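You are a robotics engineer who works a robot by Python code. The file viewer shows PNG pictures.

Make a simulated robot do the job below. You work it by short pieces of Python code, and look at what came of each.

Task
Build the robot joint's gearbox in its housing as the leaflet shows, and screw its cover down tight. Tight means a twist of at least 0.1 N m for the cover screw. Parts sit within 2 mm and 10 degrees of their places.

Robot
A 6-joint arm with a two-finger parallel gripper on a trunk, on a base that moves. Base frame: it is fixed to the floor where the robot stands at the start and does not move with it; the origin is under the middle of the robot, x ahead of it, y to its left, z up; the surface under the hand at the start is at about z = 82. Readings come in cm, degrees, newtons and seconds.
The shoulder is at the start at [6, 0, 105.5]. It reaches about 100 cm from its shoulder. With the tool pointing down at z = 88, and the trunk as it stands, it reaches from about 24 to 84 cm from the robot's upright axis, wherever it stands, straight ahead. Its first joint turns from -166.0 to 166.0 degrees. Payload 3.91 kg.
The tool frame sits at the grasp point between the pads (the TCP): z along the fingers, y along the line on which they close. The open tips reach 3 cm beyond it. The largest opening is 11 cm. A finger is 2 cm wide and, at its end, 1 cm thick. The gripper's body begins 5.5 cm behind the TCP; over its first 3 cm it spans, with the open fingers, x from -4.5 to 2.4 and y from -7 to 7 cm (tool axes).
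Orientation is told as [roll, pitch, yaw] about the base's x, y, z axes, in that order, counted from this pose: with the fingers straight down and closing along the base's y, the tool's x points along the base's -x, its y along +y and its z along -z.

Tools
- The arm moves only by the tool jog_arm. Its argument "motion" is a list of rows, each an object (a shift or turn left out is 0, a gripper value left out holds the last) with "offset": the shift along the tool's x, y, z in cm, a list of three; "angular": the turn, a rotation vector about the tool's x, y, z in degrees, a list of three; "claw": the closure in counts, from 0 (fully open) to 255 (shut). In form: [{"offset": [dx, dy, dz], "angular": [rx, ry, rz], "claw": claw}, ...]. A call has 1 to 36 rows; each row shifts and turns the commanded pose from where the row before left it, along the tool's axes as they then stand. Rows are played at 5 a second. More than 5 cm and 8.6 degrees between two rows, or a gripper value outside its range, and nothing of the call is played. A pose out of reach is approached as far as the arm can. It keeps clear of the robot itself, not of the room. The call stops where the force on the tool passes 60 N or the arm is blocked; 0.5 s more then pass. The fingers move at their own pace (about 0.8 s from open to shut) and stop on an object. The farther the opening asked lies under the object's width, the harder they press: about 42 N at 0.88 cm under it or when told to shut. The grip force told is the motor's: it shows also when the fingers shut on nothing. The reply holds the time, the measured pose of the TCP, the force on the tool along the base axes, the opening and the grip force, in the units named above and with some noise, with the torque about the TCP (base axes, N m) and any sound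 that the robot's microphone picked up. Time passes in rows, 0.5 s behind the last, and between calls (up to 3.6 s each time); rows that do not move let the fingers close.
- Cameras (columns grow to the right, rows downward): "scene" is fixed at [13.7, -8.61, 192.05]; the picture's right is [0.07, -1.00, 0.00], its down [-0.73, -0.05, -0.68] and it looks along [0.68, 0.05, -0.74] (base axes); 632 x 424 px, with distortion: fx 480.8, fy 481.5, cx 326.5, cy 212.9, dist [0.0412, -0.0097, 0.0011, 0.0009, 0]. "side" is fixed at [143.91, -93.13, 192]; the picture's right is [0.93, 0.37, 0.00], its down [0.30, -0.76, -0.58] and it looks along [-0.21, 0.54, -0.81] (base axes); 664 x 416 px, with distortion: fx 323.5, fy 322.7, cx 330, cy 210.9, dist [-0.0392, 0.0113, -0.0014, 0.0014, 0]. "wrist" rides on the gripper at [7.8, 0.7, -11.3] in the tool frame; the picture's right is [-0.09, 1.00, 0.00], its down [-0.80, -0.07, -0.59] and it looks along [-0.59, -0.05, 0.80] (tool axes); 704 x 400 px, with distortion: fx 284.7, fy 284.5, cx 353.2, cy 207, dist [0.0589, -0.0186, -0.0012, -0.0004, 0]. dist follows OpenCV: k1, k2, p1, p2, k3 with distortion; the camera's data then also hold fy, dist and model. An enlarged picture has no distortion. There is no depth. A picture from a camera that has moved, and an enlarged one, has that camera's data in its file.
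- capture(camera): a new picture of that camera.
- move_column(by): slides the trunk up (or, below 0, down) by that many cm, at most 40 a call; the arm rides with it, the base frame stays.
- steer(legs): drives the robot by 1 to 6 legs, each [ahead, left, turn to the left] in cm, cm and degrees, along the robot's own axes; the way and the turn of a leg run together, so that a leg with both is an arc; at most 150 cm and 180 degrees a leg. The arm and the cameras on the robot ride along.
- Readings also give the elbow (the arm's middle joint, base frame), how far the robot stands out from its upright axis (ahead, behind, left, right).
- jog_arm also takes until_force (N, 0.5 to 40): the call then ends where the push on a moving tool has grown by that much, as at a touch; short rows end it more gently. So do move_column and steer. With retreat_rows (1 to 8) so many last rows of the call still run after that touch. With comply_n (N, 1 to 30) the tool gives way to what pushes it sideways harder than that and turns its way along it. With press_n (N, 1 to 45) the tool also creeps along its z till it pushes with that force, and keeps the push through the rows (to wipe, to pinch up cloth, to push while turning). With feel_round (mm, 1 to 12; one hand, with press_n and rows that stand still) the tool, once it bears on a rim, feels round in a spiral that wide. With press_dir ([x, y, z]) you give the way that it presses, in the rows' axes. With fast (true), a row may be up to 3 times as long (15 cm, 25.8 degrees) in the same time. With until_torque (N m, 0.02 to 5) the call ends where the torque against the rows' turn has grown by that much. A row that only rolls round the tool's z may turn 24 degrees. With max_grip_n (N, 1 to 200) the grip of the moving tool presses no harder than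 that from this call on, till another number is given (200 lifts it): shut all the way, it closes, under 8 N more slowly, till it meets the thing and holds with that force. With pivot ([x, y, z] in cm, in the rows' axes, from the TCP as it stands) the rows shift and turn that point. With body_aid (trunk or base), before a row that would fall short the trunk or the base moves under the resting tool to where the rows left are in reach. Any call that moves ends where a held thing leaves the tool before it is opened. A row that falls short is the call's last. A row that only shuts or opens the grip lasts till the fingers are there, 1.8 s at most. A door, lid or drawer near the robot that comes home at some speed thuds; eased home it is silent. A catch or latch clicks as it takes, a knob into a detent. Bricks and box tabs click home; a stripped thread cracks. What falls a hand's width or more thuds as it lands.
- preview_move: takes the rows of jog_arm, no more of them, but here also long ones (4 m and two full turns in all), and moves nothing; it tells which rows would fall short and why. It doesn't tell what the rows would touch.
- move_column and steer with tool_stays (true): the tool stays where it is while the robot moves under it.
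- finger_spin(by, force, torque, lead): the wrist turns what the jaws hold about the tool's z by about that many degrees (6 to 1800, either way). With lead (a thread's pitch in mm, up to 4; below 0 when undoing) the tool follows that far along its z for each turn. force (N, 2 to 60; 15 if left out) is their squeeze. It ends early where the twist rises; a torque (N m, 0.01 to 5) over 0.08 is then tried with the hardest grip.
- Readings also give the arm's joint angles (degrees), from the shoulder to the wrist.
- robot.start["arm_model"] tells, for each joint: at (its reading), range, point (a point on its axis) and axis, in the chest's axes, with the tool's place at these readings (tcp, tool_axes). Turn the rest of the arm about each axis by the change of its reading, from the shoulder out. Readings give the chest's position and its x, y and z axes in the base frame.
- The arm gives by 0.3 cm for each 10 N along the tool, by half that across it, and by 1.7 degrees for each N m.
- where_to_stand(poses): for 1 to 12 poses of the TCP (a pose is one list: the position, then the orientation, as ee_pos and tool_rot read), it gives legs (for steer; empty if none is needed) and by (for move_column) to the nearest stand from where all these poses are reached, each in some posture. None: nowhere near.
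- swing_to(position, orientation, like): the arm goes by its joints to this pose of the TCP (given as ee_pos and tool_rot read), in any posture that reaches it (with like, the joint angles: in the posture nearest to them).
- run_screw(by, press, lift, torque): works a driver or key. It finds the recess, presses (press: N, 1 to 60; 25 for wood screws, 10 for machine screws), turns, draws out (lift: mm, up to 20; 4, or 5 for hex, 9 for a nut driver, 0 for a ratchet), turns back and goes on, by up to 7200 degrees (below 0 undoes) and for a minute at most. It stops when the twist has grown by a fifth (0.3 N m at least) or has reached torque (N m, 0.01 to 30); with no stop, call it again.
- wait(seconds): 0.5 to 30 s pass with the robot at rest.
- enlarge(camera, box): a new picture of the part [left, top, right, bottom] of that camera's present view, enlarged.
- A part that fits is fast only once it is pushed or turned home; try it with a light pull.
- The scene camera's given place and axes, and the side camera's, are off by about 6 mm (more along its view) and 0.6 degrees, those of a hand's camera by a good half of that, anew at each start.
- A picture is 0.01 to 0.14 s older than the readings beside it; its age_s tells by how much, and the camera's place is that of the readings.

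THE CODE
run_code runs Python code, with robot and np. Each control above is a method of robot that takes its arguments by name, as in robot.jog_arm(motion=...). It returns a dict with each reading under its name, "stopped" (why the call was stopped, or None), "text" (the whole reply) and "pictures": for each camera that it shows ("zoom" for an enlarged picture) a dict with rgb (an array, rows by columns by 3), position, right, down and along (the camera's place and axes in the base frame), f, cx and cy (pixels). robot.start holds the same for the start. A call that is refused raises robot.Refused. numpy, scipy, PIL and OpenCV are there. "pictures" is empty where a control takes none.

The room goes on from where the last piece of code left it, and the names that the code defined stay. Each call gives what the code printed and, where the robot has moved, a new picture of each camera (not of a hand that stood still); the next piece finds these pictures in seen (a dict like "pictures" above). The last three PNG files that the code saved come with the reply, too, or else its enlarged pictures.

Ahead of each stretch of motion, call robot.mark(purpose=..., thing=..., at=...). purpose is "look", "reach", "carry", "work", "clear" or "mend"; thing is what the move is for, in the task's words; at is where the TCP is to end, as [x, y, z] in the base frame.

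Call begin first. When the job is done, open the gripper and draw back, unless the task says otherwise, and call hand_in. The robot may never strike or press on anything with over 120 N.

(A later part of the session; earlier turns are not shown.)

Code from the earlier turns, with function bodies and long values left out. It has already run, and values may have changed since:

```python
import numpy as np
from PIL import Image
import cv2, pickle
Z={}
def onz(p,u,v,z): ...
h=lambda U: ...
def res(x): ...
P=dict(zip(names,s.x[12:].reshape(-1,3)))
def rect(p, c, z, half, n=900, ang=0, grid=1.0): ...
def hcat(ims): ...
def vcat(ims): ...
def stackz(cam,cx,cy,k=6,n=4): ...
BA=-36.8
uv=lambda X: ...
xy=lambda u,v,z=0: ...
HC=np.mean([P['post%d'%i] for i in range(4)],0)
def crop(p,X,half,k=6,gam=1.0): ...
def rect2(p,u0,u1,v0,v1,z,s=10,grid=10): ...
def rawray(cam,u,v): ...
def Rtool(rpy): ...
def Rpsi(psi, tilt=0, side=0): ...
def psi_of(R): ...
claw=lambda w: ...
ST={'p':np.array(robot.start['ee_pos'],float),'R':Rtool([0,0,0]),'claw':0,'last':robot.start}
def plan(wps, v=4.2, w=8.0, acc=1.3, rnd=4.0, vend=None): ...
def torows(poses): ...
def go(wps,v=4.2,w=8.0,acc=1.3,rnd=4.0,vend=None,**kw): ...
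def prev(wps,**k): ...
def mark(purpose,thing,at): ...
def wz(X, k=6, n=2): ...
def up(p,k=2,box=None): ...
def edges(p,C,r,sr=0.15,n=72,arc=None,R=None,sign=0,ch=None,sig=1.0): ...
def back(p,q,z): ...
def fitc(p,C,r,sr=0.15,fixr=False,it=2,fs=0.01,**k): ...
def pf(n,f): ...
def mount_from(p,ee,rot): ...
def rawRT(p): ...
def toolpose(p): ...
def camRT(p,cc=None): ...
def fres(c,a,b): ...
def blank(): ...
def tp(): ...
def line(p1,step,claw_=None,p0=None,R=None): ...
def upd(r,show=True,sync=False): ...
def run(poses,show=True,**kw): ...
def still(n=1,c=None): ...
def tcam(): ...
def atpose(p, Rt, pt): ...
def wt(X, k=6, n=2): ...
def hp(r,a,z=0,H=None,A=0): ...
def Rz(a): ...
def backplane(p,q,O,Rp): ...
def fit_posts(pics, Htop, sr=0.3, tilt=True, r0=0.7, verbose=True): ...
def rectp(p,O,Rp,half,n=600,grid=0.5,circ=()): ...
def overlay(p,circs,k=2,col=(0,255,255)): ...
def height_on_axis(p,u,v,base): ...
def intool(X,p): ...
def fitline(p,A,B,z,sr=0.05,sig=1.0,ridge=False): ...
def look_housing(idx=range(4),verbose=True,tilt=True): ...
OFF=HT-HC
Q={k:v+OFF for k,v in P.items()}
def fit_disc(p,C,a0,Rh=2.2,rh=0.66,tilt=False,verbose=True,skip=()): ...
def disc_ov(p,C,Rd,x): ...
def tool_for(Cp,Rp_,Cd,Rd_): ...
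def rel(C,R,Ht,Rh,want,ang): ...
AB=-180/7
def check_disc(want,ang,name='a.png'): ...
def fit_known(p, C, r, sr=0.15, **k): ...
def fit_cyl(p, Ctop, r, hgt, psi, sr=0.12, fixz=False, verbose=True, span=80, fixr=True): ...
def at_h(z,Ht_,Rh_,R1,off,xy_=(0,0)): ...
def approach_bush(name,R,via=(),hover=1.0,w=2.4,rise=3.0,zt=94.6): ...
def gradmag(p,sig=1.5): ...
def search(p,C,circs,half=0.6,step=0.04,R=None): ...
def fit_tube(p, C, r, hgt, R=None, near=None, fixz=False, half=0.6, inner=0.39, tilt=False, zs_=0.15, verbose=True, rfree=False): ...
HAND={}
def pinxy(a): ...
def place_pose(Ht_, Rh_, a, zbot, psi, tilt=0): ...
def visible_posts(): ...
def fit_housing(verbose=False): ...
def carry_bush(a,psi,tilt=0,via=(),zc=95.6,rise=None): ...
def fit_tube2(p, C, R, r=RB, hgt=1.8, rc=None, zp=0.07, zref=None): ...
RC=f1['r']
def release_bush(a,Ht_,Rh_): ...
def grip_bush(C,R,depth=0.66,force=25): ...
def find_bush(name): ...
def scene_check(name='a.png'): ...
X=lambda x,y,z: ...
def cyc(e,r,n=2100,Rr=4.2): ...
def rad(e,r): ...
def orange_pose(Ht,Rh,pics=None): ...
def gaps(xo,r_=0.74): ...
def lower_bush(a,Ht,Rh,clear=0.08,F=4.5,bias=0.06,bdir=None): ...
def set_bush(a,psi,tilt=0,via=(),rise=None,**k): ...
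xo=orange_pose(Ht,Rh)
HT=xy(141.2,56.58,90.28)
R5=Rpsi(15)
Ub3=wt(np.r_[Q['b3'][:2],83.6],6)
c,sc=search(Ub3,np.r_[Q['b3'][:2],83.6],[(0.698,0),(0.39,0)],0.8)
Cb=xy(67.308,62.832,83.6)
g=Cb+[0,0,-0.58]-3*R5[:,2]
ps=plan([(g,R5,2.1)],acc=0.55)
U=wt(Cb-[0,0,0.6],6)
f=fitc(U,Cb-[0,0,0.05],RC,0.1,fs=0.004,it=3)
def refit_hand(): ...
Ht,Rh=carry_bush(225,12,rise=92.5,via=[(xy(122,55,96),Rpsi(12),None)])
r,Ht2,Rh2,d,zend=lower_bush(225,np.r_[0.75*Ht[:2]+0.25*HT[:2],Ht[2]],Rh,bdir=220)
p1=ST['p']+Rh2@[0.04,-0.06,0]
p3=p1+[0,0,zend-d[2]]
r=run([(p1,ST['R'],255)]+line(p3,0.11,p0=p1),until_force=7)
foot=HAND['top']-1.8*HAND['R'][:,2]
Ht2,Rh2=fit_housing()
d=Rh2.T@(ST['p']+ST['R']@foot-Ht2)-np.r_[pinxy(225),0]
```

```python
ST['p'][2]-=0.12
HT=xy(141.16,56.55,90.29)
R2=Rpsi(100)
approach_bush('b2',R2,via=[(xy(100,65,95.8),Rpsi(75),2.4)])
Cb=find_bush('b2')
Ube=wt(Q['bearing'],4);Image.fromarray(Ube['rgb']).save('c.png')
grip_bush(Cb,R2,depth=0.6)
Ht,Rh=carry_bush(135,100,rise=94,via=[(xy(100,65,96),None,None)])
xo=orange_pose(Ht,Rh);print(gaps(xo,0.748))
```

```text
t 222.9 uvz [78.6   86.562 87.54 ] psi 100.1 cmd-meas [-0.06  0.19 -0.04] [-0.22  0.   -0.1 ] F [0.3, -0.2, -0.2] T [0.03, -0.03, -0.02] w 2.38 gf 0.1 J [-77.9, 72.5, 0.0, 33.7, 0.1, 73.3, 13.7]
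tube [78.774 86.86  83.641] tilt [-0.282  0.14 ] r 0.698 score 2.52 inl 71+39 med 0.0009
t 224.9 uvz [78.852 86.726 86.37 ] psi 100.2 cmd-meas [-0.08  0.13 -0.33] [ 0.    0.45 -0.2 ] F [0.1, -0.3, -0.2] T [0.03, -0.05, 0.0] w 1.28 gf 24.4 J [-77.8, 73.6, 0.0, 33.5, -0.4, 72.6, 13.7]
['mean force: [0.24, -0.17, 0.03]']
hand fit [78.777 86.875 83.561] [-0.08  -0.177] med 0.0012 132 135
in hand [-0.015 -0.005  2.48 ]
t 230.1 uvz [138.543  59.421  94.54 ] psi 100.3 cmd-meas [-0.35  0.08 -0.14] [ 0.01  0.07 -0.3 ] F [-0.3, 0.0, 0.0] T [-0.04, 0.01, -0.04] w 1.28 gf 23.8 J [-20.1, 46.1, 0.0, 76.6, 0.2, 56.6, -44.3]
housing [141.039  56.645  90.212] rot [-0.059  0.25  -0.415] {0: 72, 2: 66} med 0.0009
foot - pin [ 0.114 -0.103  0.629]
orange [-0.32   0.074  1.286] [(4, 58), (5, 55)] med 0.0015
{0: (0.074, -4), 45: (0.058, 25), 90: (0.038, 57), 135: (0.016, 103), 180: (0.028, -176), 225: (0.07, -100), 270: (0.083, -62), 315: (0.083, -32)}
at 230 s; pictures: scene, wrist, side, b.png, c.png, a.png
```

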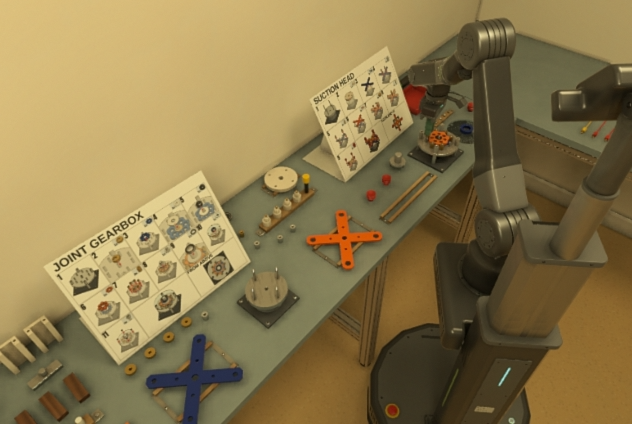

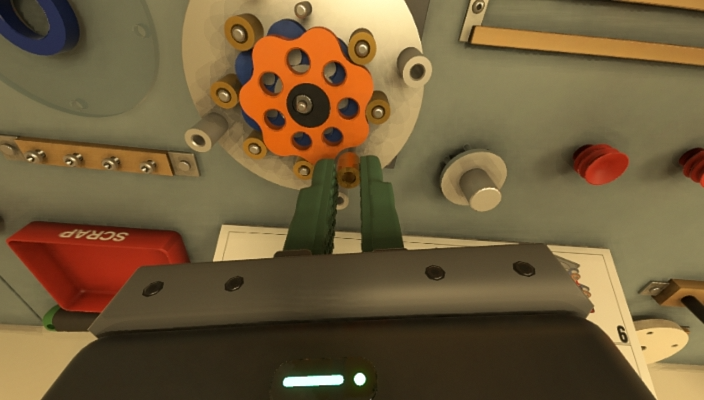

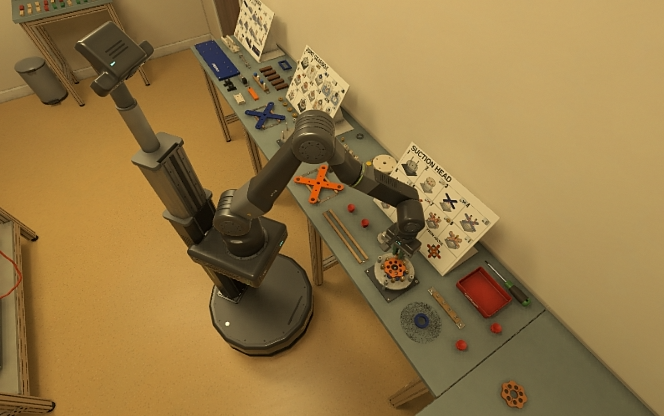

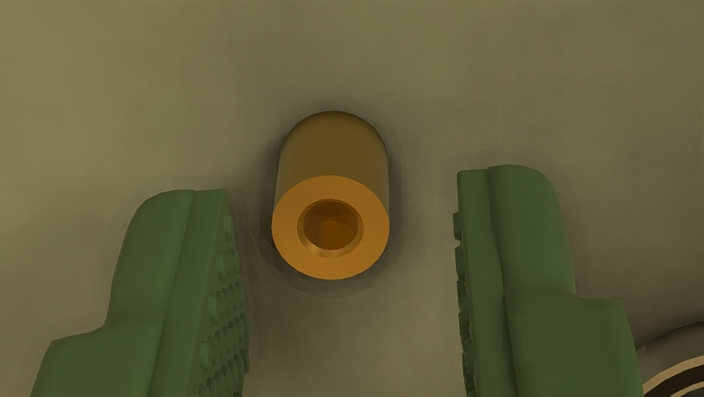

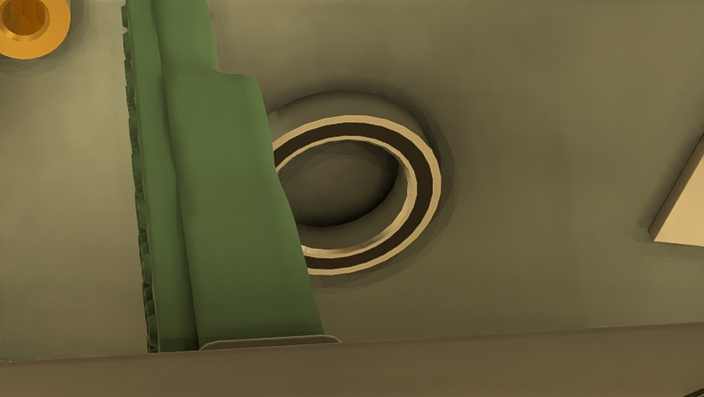

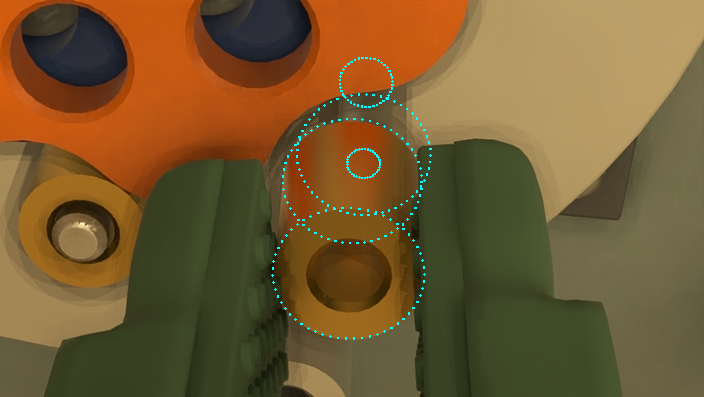

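```python
foot=HAND['top']-1.8*HAND['R'][:,2]
Hb=np.r_[0.8*Ht[:2]+0.2*HT[:2],Ht[2]]
p1=Hb+Rh@(np.r_[pinxy(135),-0.6]+Rz(108)@[0.05,0,0])-ST['R']@foot
run(line(p1,0.2)+[(p1,ST['R'],255)])
Ht,Rh=fit_housing();d=Rh.T@(ST['p']+ST['R']@foot-Ht)-np.r_[pinxy(135),0];print(d)
want=Rz(108)@[0.065,0,0];corr=0.8*(want-d)*[1,1,0]
p1=ST['p']+Rh@corr-[0,0,0.03];zend=-0.81+3+(ST['R']@foot)[2];p3=p1+[0,0,zend-d[2]+0.03]
r=run([(p1,ST['R'],255)]+line(p1-[0,0,0.55],0.08,p0=p1)+line(p3,0.14,p0=p1-[0,0,0.55]),until_force=6)
Ht2,Rh2=fit_housing();d=Rh2.T@(ST['p']+ST['R']@foot-Ht2)-np.r_[pinxy(135),0];print('foot at',d,zend)
U=wt(Ht2+Rh2@[-1.5,1.5,-0.9],3.5);X=lambda x,y,z:Ht2+Rh2@[x,y,z]
overlay(U,[(X(*(Rz(AB+k*360/7)@[2.2,0,0]+[-0.3,0,0])[:2],-0.89),0.675,Rh2) for k in range(7)],k=1).save('a.png')
```

```text
t 231.3 uvz [138.305  59.655  94.12 ] psi 100.3 cmd-meas [-0.21 -0.02 -0.23] [ 0.01  0.07 -0.3 ] F [-0.2, 0.5, 0.0] T [-0.01, 0.0, -0.02] w 1.28 gf 24.5 J [-20.4, 46.6, 0.0, 76.7, 0.2, 56.0, -44.0]
housing [141.087  56.594  90.292] rot [-0.122  0.291 -0.415] {0: 72, 2: 64} med 0.0010
[-0.039  0.08  -0.676]
t 234.4 uvz [138.423  59.581  92.72 ] psi 100.2 cmd-meas [-0.32  0.04 -0.24] [ 0.1   0.03 -0.2 ] F [-1.3, -4.6, 1.8] T [-0.13, 0.07, 0.03] w 1.28 gf 24.3 J [-20.4, 47.9, 0.0, 77.0, 0.0, 54.7, -43.9]
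housing [141.088  56.636  90.12 ] rot [ 0.036  0.147 -0.403] {0: 46, 2: 63} med 0.0009
foot at [-0.022  0.023 -1.928] -2.0902761447716265
at 234 s; pictures: scene, wrist, side, a.png
```

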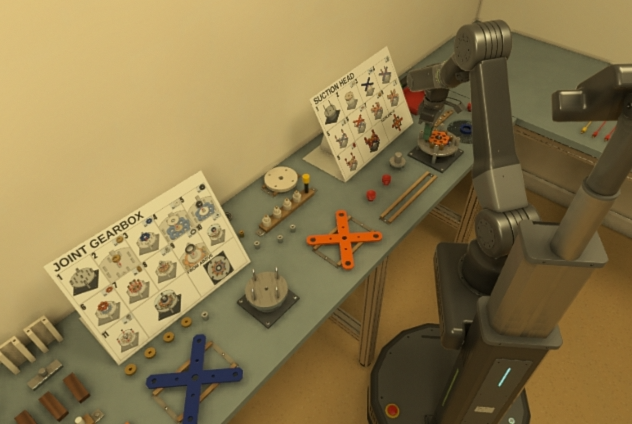

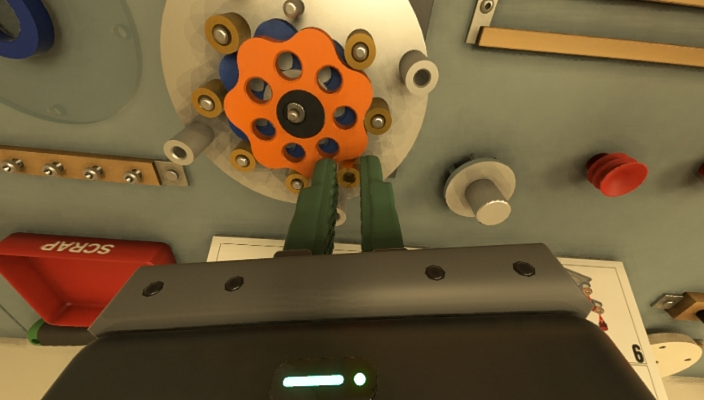

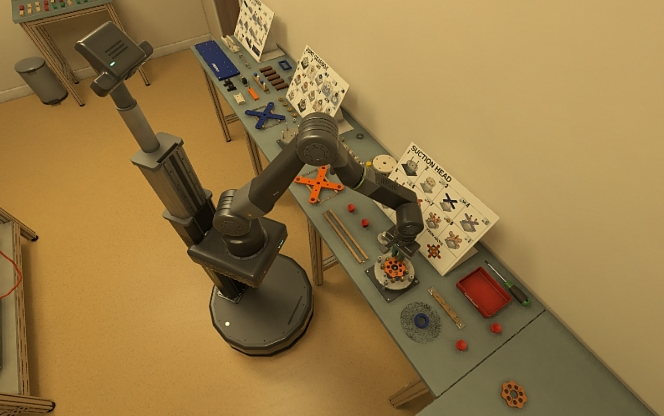

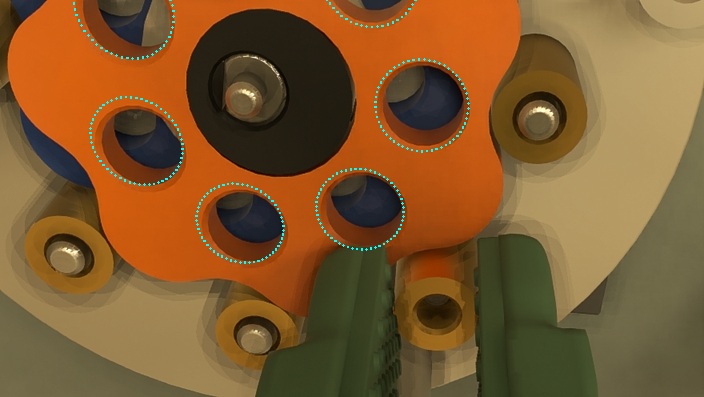

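```python
dz=release_bush(135,Ht2,Rh2);assert dz<0.12
Q['b3']=xy(70.97,81.3,83.6);ZB=83.6
R3=Rpsi(165,12)
approach_bush('b3',R3,via=[(xy(100,65,95.8),Rpsi(135,6),2.4),(xy(77,78,94.5),R3,None)],hover=1.2)
Cb=find_bush('b3')
```

```text
t 236.9 uvz [138.237  59.679  92.76 ] psi 100.4 cmd-meas [-0.13 -0.06 -0.28] [-0.3   0.34 -0.4 ] F [-0.1, 0.4, -0.1] T [-0.01, -0.01, 0.04] w 1.95 gf 0.1 J [-20.4, 47.5, 0.0, 77.5, 0.3, 54.0, -44.1]
['mean force: [-0.01, -0.36, -0.24]']
housing [141.211  56.607  90.184] rot [-0.157  0.352 -0.425] {0: 52, 1: 43, 2: 65} med 0.0010
bush top over its seat: -0.06
t 242.5 uvz [71.647 80.849 87.92 ] psi 165.2 cmd-meas [-0.07  0.29 -0.19] [-0.16  0.37 -0.22] F [0.2, -0.7, 0.4] T [0.01, 0.04, 0.01] w 2.38 gf 0.0 J [-82.3, 65.0, 0.0, 48.5, 9.9, 58.3, -51.6]
tube [71.028 81.437 83.521] tilt [-0.263  0.44 ] r 0.698 score 3.01 inl 72+39 med 0.0009
at 243 s; pictures: scene, wrist, side, a.png, b.png
```

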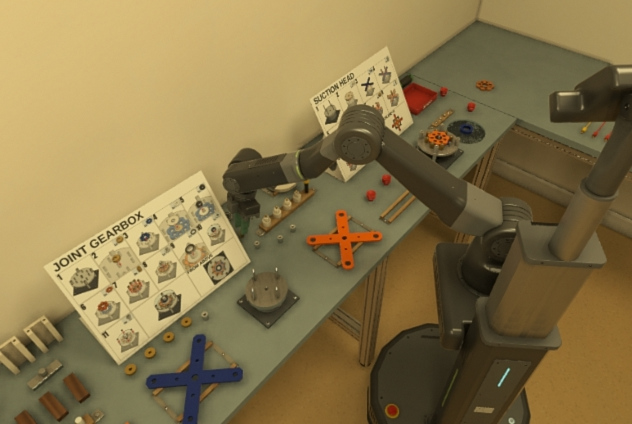

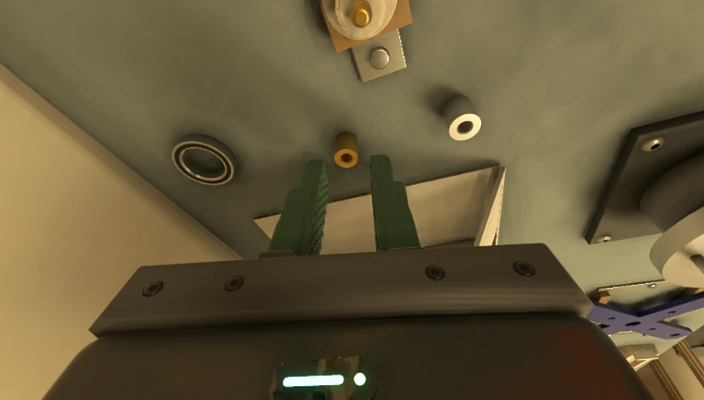

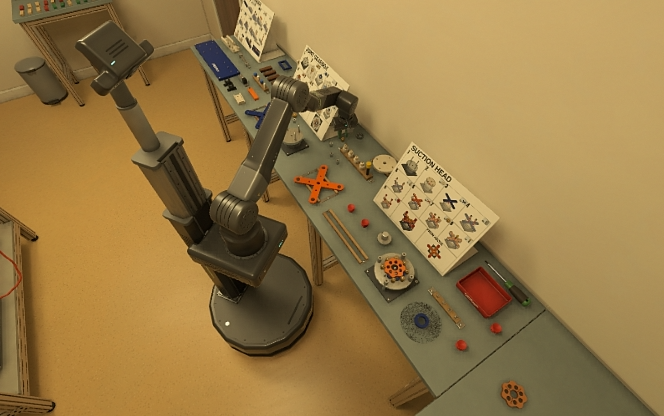

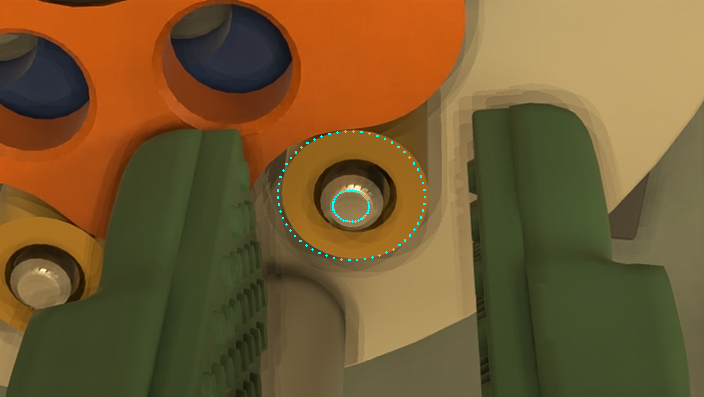

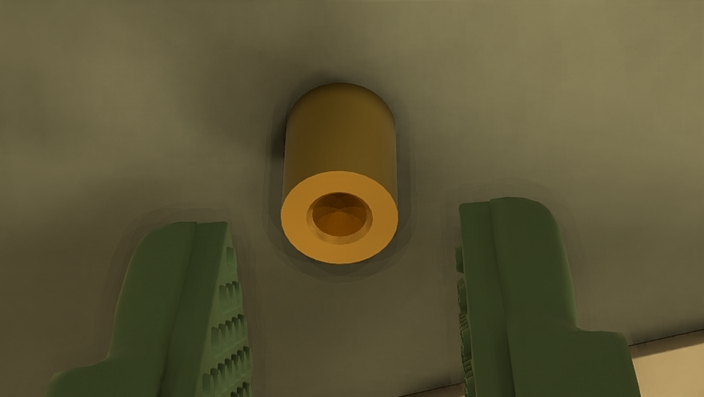

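```python
Ube2=wt(Q['bearing'],5)
zb=81.72+0.7
c,sc=search(Ube2,np.r_[Q['bearing'][:2],zb],[(1.6,0),(1.45,0),(1.15,0)],0.8);f=fitc(Ube2,c,1.6,0.06);pf('bearing',f);Q['bearing']=f['C'].copy()
rectp(Ube2,f['C'],Rz(BA),2.4,480,0.5).save('c.png')
pw=atpose(robot.capture(camera='wrist')['pictures']['wrist'],ST['R'],ST['p'])
K=np.array([[pw['f'],0,pw['cx']],[0,pw['fy'],pw['cy']],[0,0,1]])
for n,a in [('wall',(10,70)),('wall',(250,251)),('leaf back',(254,218)),('leaf front',(503,165))]:
    x=cv2.undistortPoints(np.array([[a]],float),K,np.array(pw['dist']))[0,0];R,t=camRT(pw);d=R@np.r_[x,1];print(n,uv(t+d*(81.72-t[2])/d[2]))
grip_bush(Cb,R3,depth=0.55)
HT=xy(141.17,56.6,90.25)
Ht,Rh=carry_bush(270,130,12,rise=93.5,via=[(xy(78,76,95.5),R3,None),(xy(100,63,96),None,None)])
```

```text
bearing [72.711 90.4   82.42 ] r 1.586 n 30 rms 0.0100
wall [80.597 95.705 81.72 ]
wall [62.453 94.524 81.72 ]
leaf back [66.524 91.323 81.72 ]
leaf front [65.318 72.057 81.72 ]
t 244.9 uvz [71.581 81.087 86.29 ] psi 165.3 cmd-meas [ 0.05  0.19 -0.38] [-0.38  0.32 -0.3 ] F [0.8, -0.5, 2.5] T [0.01, 0.01, 0.01] w 1.28 gf 25.3 J [-82.2, 66.5, 0.0, 48.4, 10.2, 56.7, -52.0]
['mean force: [0.02, -0.03, 0.54]']
hand fit [70.958 81.474 83.458] [-0.047 -0.008] med 0.0012 139 140
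in hand [-0.177 -0.017  2.539]
t 251.4 uvz [141.614  51.977  94.41 ] psi 130.3 cmd-meas [-0.04 -0.14 -0.08] [-0.24  0.28 -0.35] F [-0.1, 0.3, 0.0] T [0.01, 0.04, 0.04] w 1.28 gf 24.8 J [-7.7, 42.9, 0.0, 81.1, 14.9, 54.8, -95.2]
housing [141.335  56.517  90.2  ] rot [-0.292  0.459 -0.469] {0: 53, 2: 42, 3: 71} med 0.0009
foot - pin [-0.149  0.083  0.563]
at 251 s; pictures: scene, wrist, side, c.png, a.png
```

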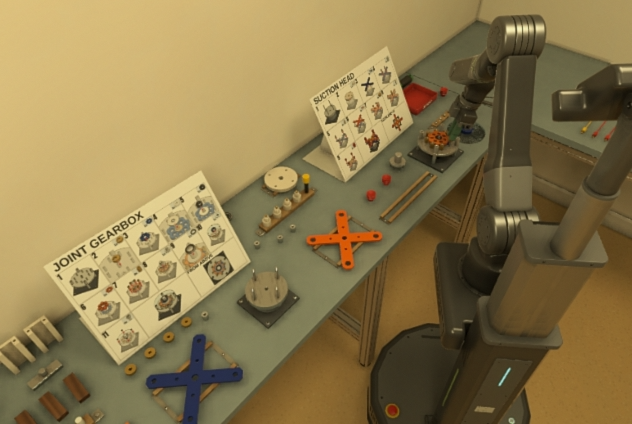

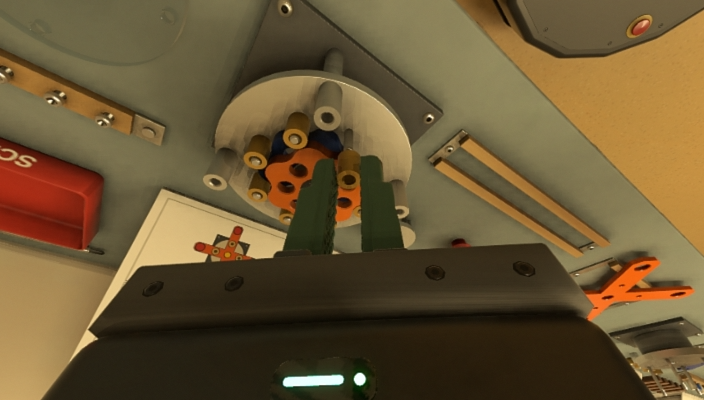

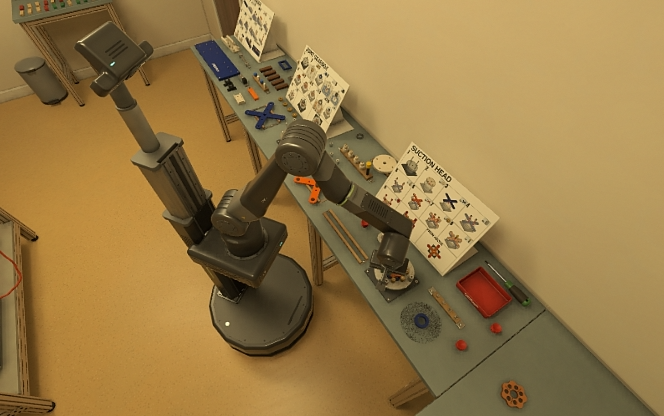

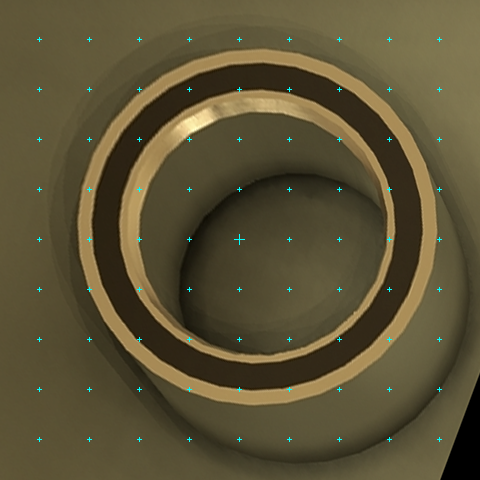

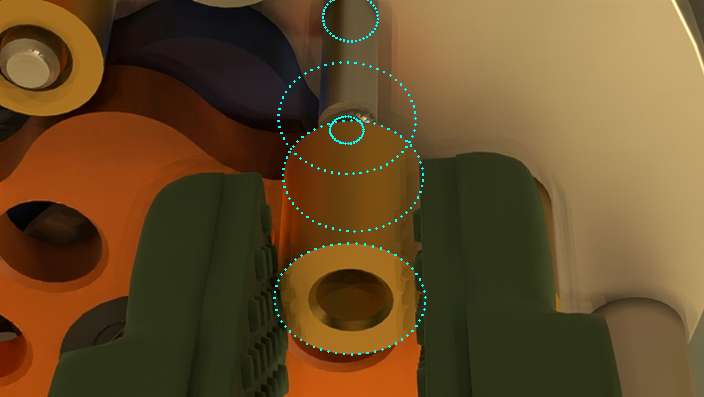

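```python
Q['bearing']=xy(72.89,90.52,82.42)
Hb=np.r_[0.75*Ht[:2]+0.25*HT[:2],Ht[2]]
r,Ht2,Rh2,d,zend=lower_bush(270,Hb,Rh,bdir=280,bias=0.04,F=6)
assert not r['stopped']
release_bush(270,Ht2,Rh2)
```

```text
t 254.3 uvz [141.885  51.831  92.73 ] psi 130.2 cmd-meas [-0.21 -0.1  -0.16] [-0.44  0.27 -0.25] F [-2.5, 2.0, 0.6] T [0.07, 0.03, 0.0] w 1.28 gf 24.4 J [-7.4, 44.9, 0.0, 81.2, 15.4, 53.1, -96.3]
housing [141.249  56.525  90.222] rot [-0.25   0.341 -0.513] {0: 61, 3: 68} med 0.0009
foot at [ 0.05  -0.017 -1.928] wanted -1.91
t 255.3 uvz [141.875  51.811  92.81 ] psi 130.5 cmd-meas [-0.2  -0.08 -0.24] [-0.43  0.07 -0.49] F [0.1, -0.3, -1.1] T [-0.01, -0.04, 0.0] w 2.21 gf 0.0 J [-7.3, 44.9, 0.0, 81.1, 15.5, 53.4, -96.4]
['mean force: [-0.12, 0.65, 0.07]']
housing [141.181  56.603  90.243] rot [-0.454  0.179 -0.455] {0: 72, 3: 72} med 0.0009
bush top over its seat: -0.00
at 255 s; pictures: scene, wrist, side, a.png
```

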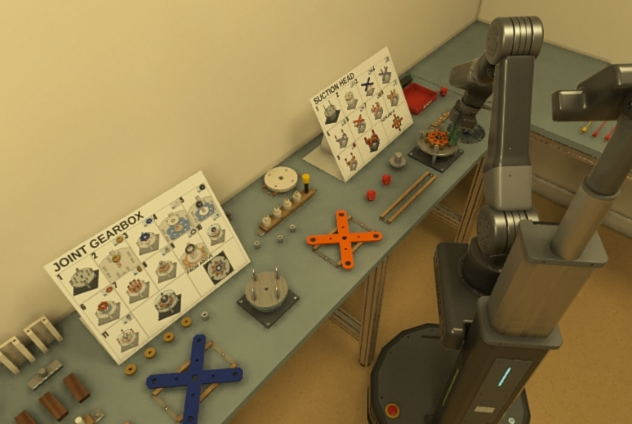

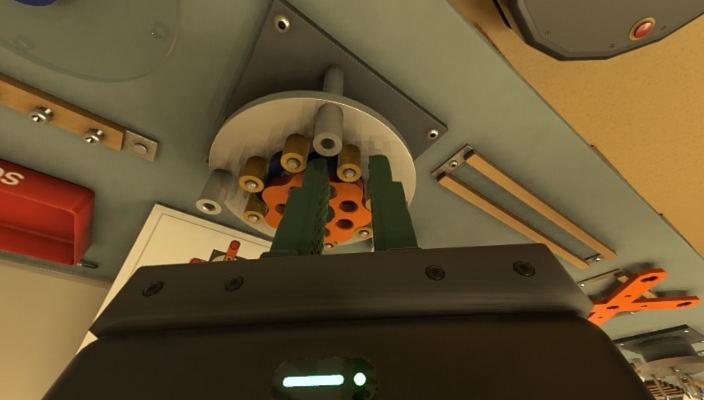

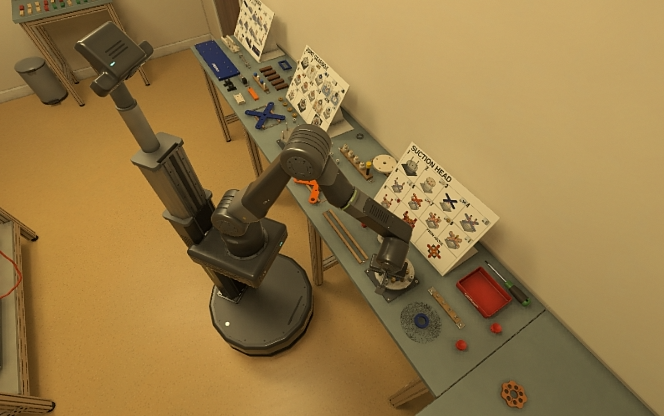

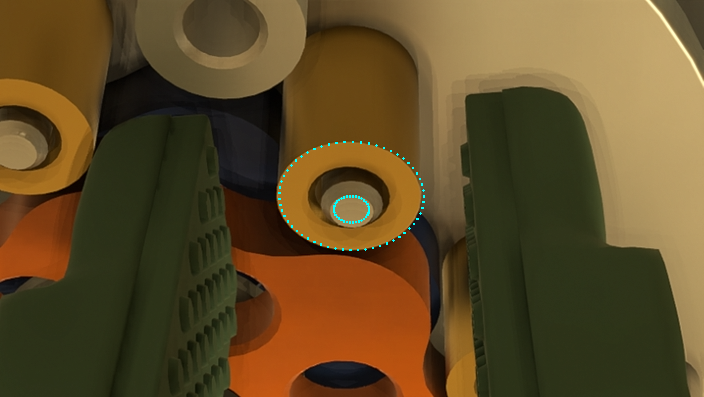

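```python
So=stackz('scene',397,160,n=4);Do=stackz('side',384,238,n=4)
Co=P['out'].copy()
hcat([rectp(So,np.r_[Co[:2],81.4],Rz(BA),3.6,600,1,[(0,0,2.2)]),rectp(Z['D2'],np.r_[Co[:2],81.4],Rz(BA),3.6,600,1,[(0,0,2.2)])]).point(lambda x:255*(x/255)**0.7).save('a.png')
for z in (83.4,83.6,83.8):
    a=fitc(So,np.r_[Co[:2],z],2.65,0.25);b=fitc(Z['D2'],np.r_[Co[:2],z],2.65,0.25);pf('S',a);pf('D',b)
for U_,V_ in [(498,236),(567,240),(612,210),(461,194)]:
    d=uv(onz(Z['S2'],h(U_),h(V_),81.42)-Co);print(np.hypot(*d[:2]),np.degrees(np.arctan2(d[1],d[0]))%(360/7))
```

```text
S [127.402  63.63   83.4  ] r 2.690 n 61 rms 0.0069
D [127.182  63.616  83.4  ] r 2.692 n 61 rms 0.0061
S [127.198  63.515  83.6  ] r 2.685 n 61 rms 0.0069
D [127.263  63.52   83.6  ] r 2.687 n 61 rms 0.0061
S [126.994  63.401  83.8  ] r 2.680 n 61 rms 0.0069
D [127.344  63.425  83.8  ] r 2.682 n 61 rms 0.0061
2.343251934835551 33.959140580434365
2.269926239778918 33.14533214623579
2.318852382282992 31.341258859008292
2.1538304751281756 32.25618626308861
at 255 s; pictures: a.png
```

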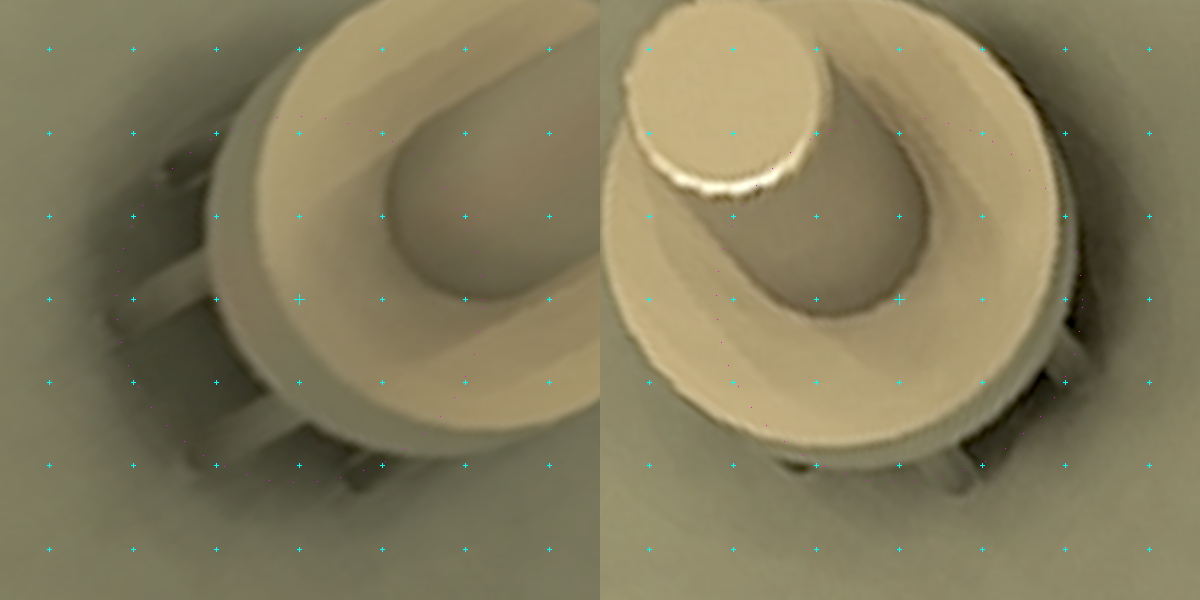

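```python
Co=np.r_[(P['out']+OFF+xy(-0.05,-0.05))[:2],87.0];Ro=Rpsi(84)
hv=Co+[0,0,3.7]
mark('reach','output flange',Co+[0,0,1.1])
p0=ST['p'].copy()
ps=plan([(p0+[0,0,3],None,None),(np.r_[hv[:2],94.5],Ro,3.5),(hv,None,None)],rnd=2.0,vend=0.7,w=8.3);run(ps+[ps[-1]])
F1=wt(Co-[0,0,3.0],4.5,n=3)
ct,sc=search(F1,Co,[(1.1,0),(2.69,-2.94)],0.6);print(uv(ct),sc)
ft=fitc(F1,ct-[0,0,2.94],2.69,0.1,n=120);pf('flange',ft)
overlay(F1,[(ft['C'],2.69,np.eye(3)),(ft['C']+[0,0,2.94],1.1,np.eye(3))]).point(lambda x:255*(x/255)**0.75).save('a.png')
Sh=stackz('side',394,272); rect(Sh,HC+[0,0,0],HC[2]-0.89,5.5,600,BA,0).save('b.png')
```

```text
t 258.1 uvz [127.476  63.581  90.81 ] psi 84.2 cmd-meas [-0.19 -0.07 -0.11] [-0.15  0.28 -0.2 ] F [0.6, 0.6, -0.5] T [0.0, -0.01, 0.01] w 3.53 gf 0.0 J [-32.6, 46.9, 0.0, 83.3, 0.0, 49.4, -15.6]
[127.294  63.363  87.   ] 3.1791738949575565
flange [127.303  63.369  84.06 ] r 2.683 n 98 rms 0.0051
at 258 s; pictures: scene, wrist, side, a.png, b.png
```

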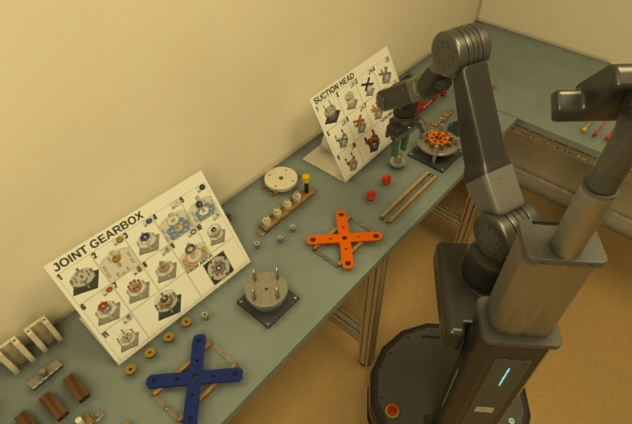

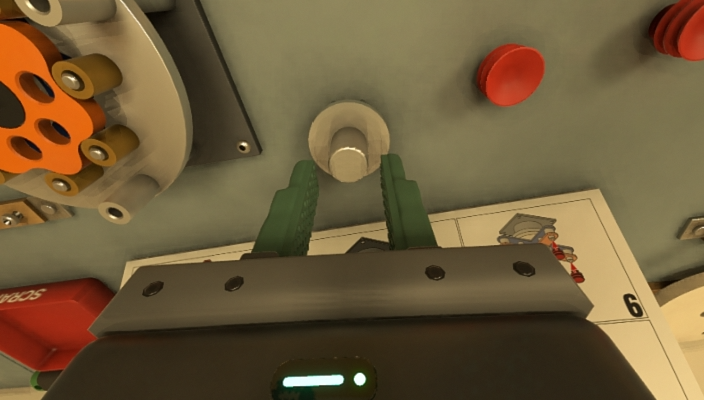

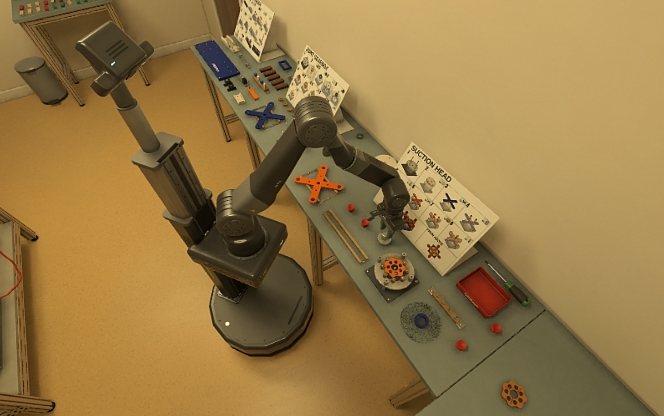

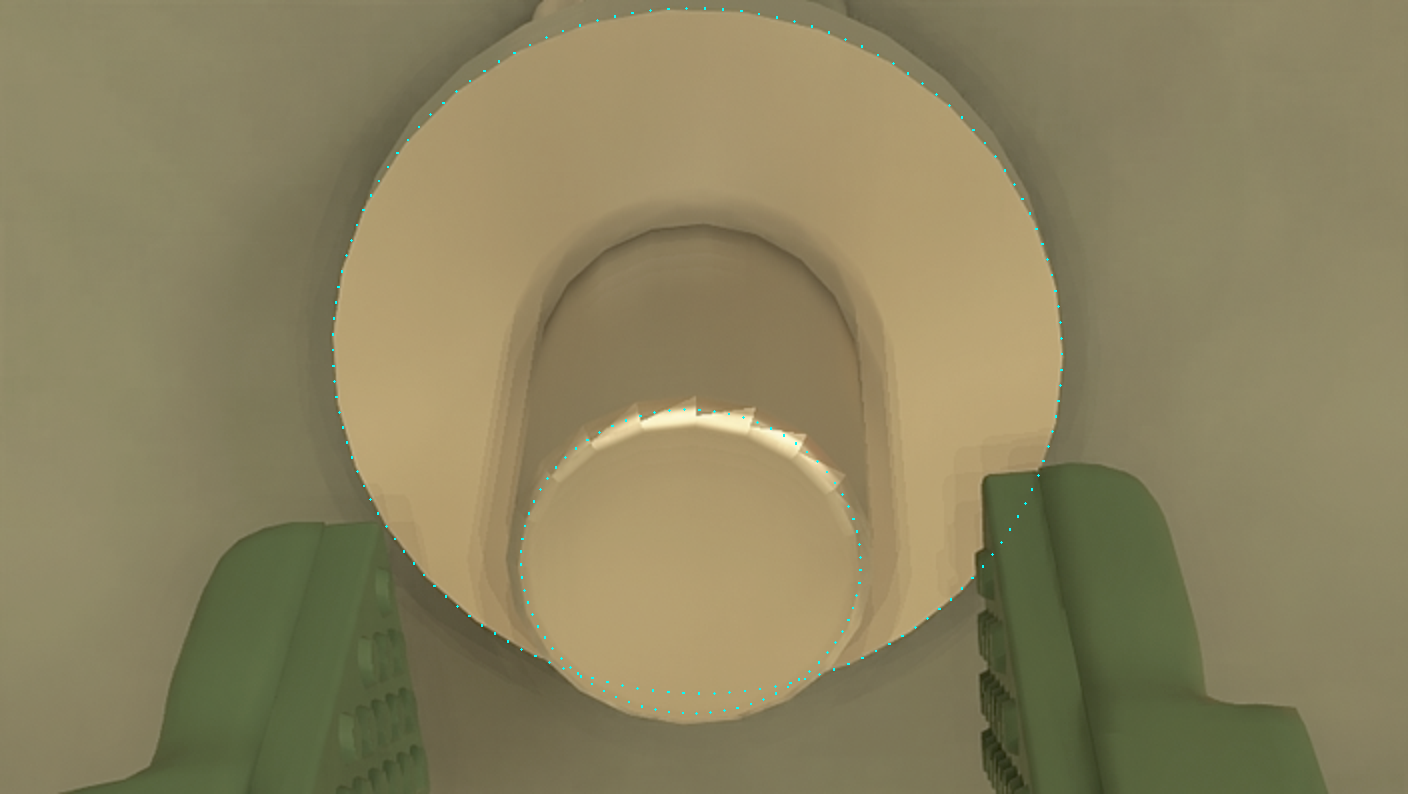

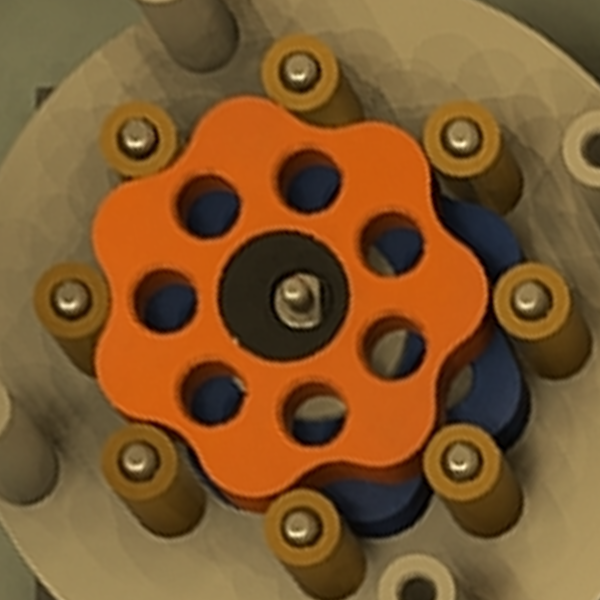

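```python
g=np.r_[ft['C'][:2],87.5]
ps=plan([(g,None,3.1)],acc=0.7);r=run(ps+[ps[-1],(g,ST['R'],255),(g,ST['R'],255)],max_grip_n=35)
F2=wt(ft['C']+Ro@[1.3,0,0.8],5,n=4);F3=wt(ft['C']+[0,0,0.5],4,n=2)
f2=fitc(F3,ft['C']-[0,0,0.05],2.683,0.1,n=160);pf('flange',f2)
_,t=camRT(F3);Cf=t+(f2['C']-t)*2.69/f2['r'];print(uv(Cf),intool(Cf,F3))
up(F2).point(lambda x:255*(x/255)**0.75).save('a.png')
```

```text
t 260.5 uvz [127.422  63.453  87.55 ] psi 84.2 cmd-meas [-0.12 -0.08 -0.05] [ 0.   0.  -0.2] F [0.3, 0.9, 1.0] T [0.02, -0.01, -0.01] w 2.25 gf 32.4 J [-32.6, 50.2, 0.0, 83.9, 0.0, 45.9, -15.6]
['mean force: [0.25, 0.01, 0.07]']
flange [127.317  63.401  84.01 ] r 2.697 n 83 rms 0.0042
[127.313  63.38   84.049] [-0.012 -0.008  3.451]
at 261 s; pictures: scene, wrist, side, a.png
```

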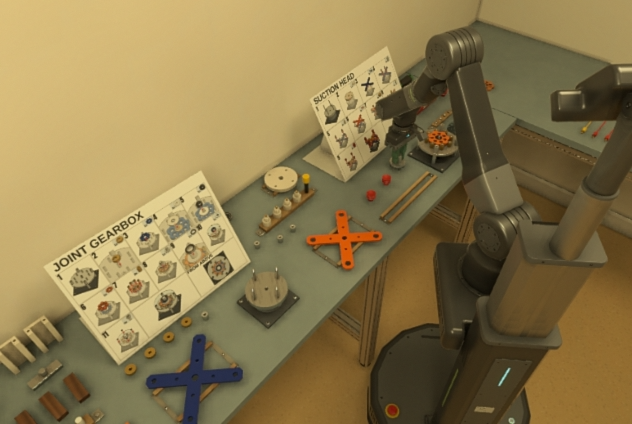

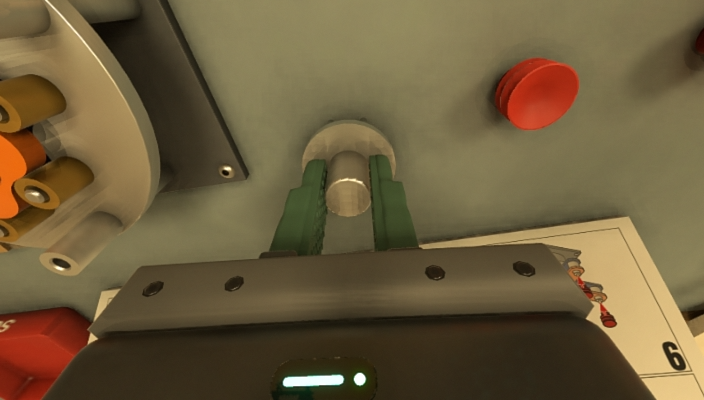

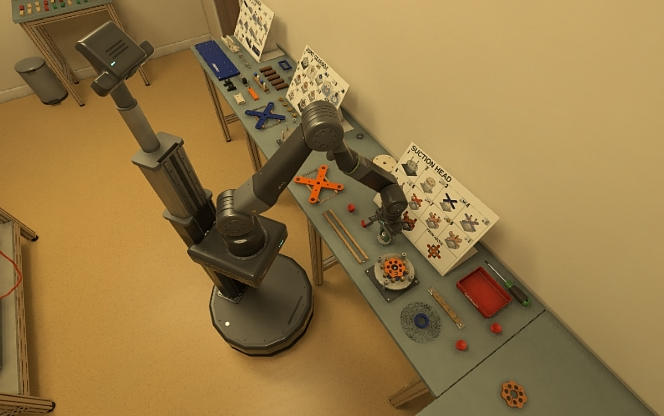

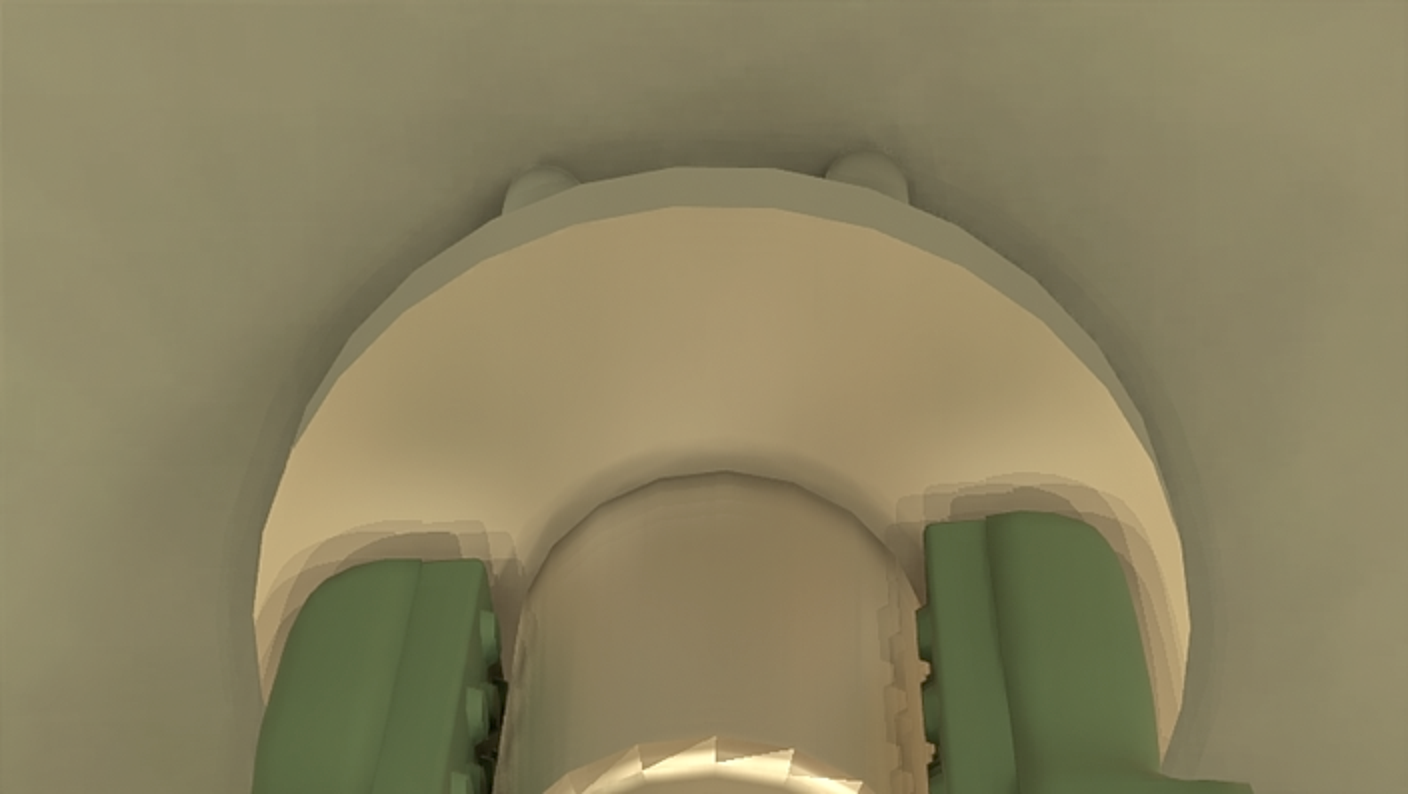

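```python
F4=wt(Cf+Ro@[2.0,0,2.0],6,n=6)
angs=[]
for dz in (2.0,2.1):
  out=[]
  for a0 in (238.2,289.6):
    c=Cf+Rz(BA+a0)@[2.2,0,-dz];f=fitc(F4,c,0.27,0.08,arc=(190,340),n=50,fs=0.006,it=3,sig=1.5)
    d=uv(f['C']-Cf);out.append(d);print(dz,'R %.3f ang %.2f r %.3f n %d'%(np.hypot(*d[:2]),np.degrees(np.arctan2(d[1],d[0]))%(360/7),f['r'],f['n']))
  e=out[1]-out[0];print('  chord',np.hypot(*e[:2]),(np.degrees(np.arctan2(e[1],e[0]))-90-180/7)%(360/7))
rectp(F4,Cf+Rz(BA+264)@[2.0,0,-2.05],Rz(BA),1.6,640,0,[(*(Rz(a)@[2.2,0,0]-Rz(264)@[2,0,0])[:2],0.27) for a in (238.2,289.6)]).point(lambda x:min(255,x*2-40)).crop((0,240,640,560)).save('a.png')
```

```text
2.0 R 2.184 ang 31.01 r 0.260 n 47
2.0 R 2.137 ang 30.79 r 0.296 n 33
  chord 1.867628456696408 32.204945125838734
2.1 R 1.895 ang 32.16 r 0.516 n 20
2.1 R 2.105 ang 31.46 r 0.300 n 31
  chord 1.7239738360263048 25.479056605152167
at 261 s; pictures: a.png
```

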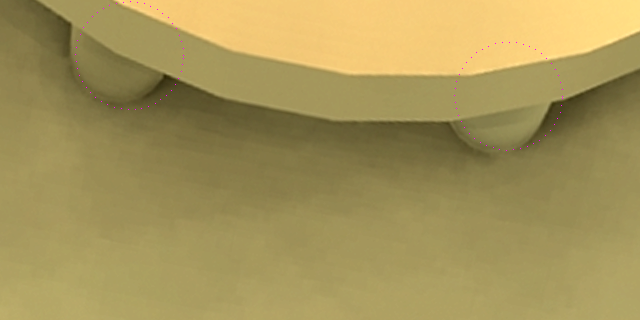

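```python
fl_t=np.array([-0.015,-0.008,3.46]);pin_t=fl_t+[0,0,2.15]
Rp=Rpsi(78.8);HT=xy(141.18,56.6,90.25)
tgt=HT+[0,0,-0.89+0.4]-Rp@pin_t
mark('carry','output flange',tgt-[0,0,2.0])
p0=ST['p'].copy()
ps=plan([(np.r_[p0[:2],97.8],None,None),(np.r_[tgt[:2],97.8],Rp,None),(tgt,None,None)],rnd=2.0,vend=0.45,acc=1.0);run(ps+[ps[-1]])
Ht,Rh=fit_housing()
print('pins - housing',Rh.T@(ST['p']+ST['R']@pin_t-Ht))
def flange_view(Ht,Rh,name='a.png'):
    Cf=ST['p']+ST['R']@fl_t;U=wt(Cf+ST['R']@[1.6,0,1.2],4.5,n=3);X=lambda x,y,z:Ht+Rh@[x,y,z];ph=31.0+psi_of(ST['R'])-84
    overlay(U,[(Cf,2.69,Rh)]+[(Cf+Rz(BA+ph+k*360/7)@[2.2,0,-2.08],0.25,Rh) for k in (4,5)]+[(X(*(Rz(AB+1.2+k*360/7)@[2.2,0,0]+[-0.31,0.06,0])[:2],-0.89),0.675,Rh) for k in (4,5,6,0)]).save(name)
flange_view(Ht,Rh)
```

```text
t 263.8 uvz [141.343  56.546  95.47 ] psi 79.4 cmd-meas [-0.17  0.04 -0.1 ] [ 0.01  0.28 -0.6 ] F [-0.1, 0.4, -0.7] T [0.02, -0.01, -0.03] w 2.26 gf 32.2 J [-16.1, 45.1, 0.0, 76.6, -0.2, 57.8, -27.2]
housing [141.165  56.645  90.265] rot [ 0.089  0.511 -0.659] {0: 44, 2: 72, 3: 68} med 0.0010
pins - housing [ 0.02  -0.043 -0.505]
at 264 s; pictures: scene, wrist, side, a.png
```

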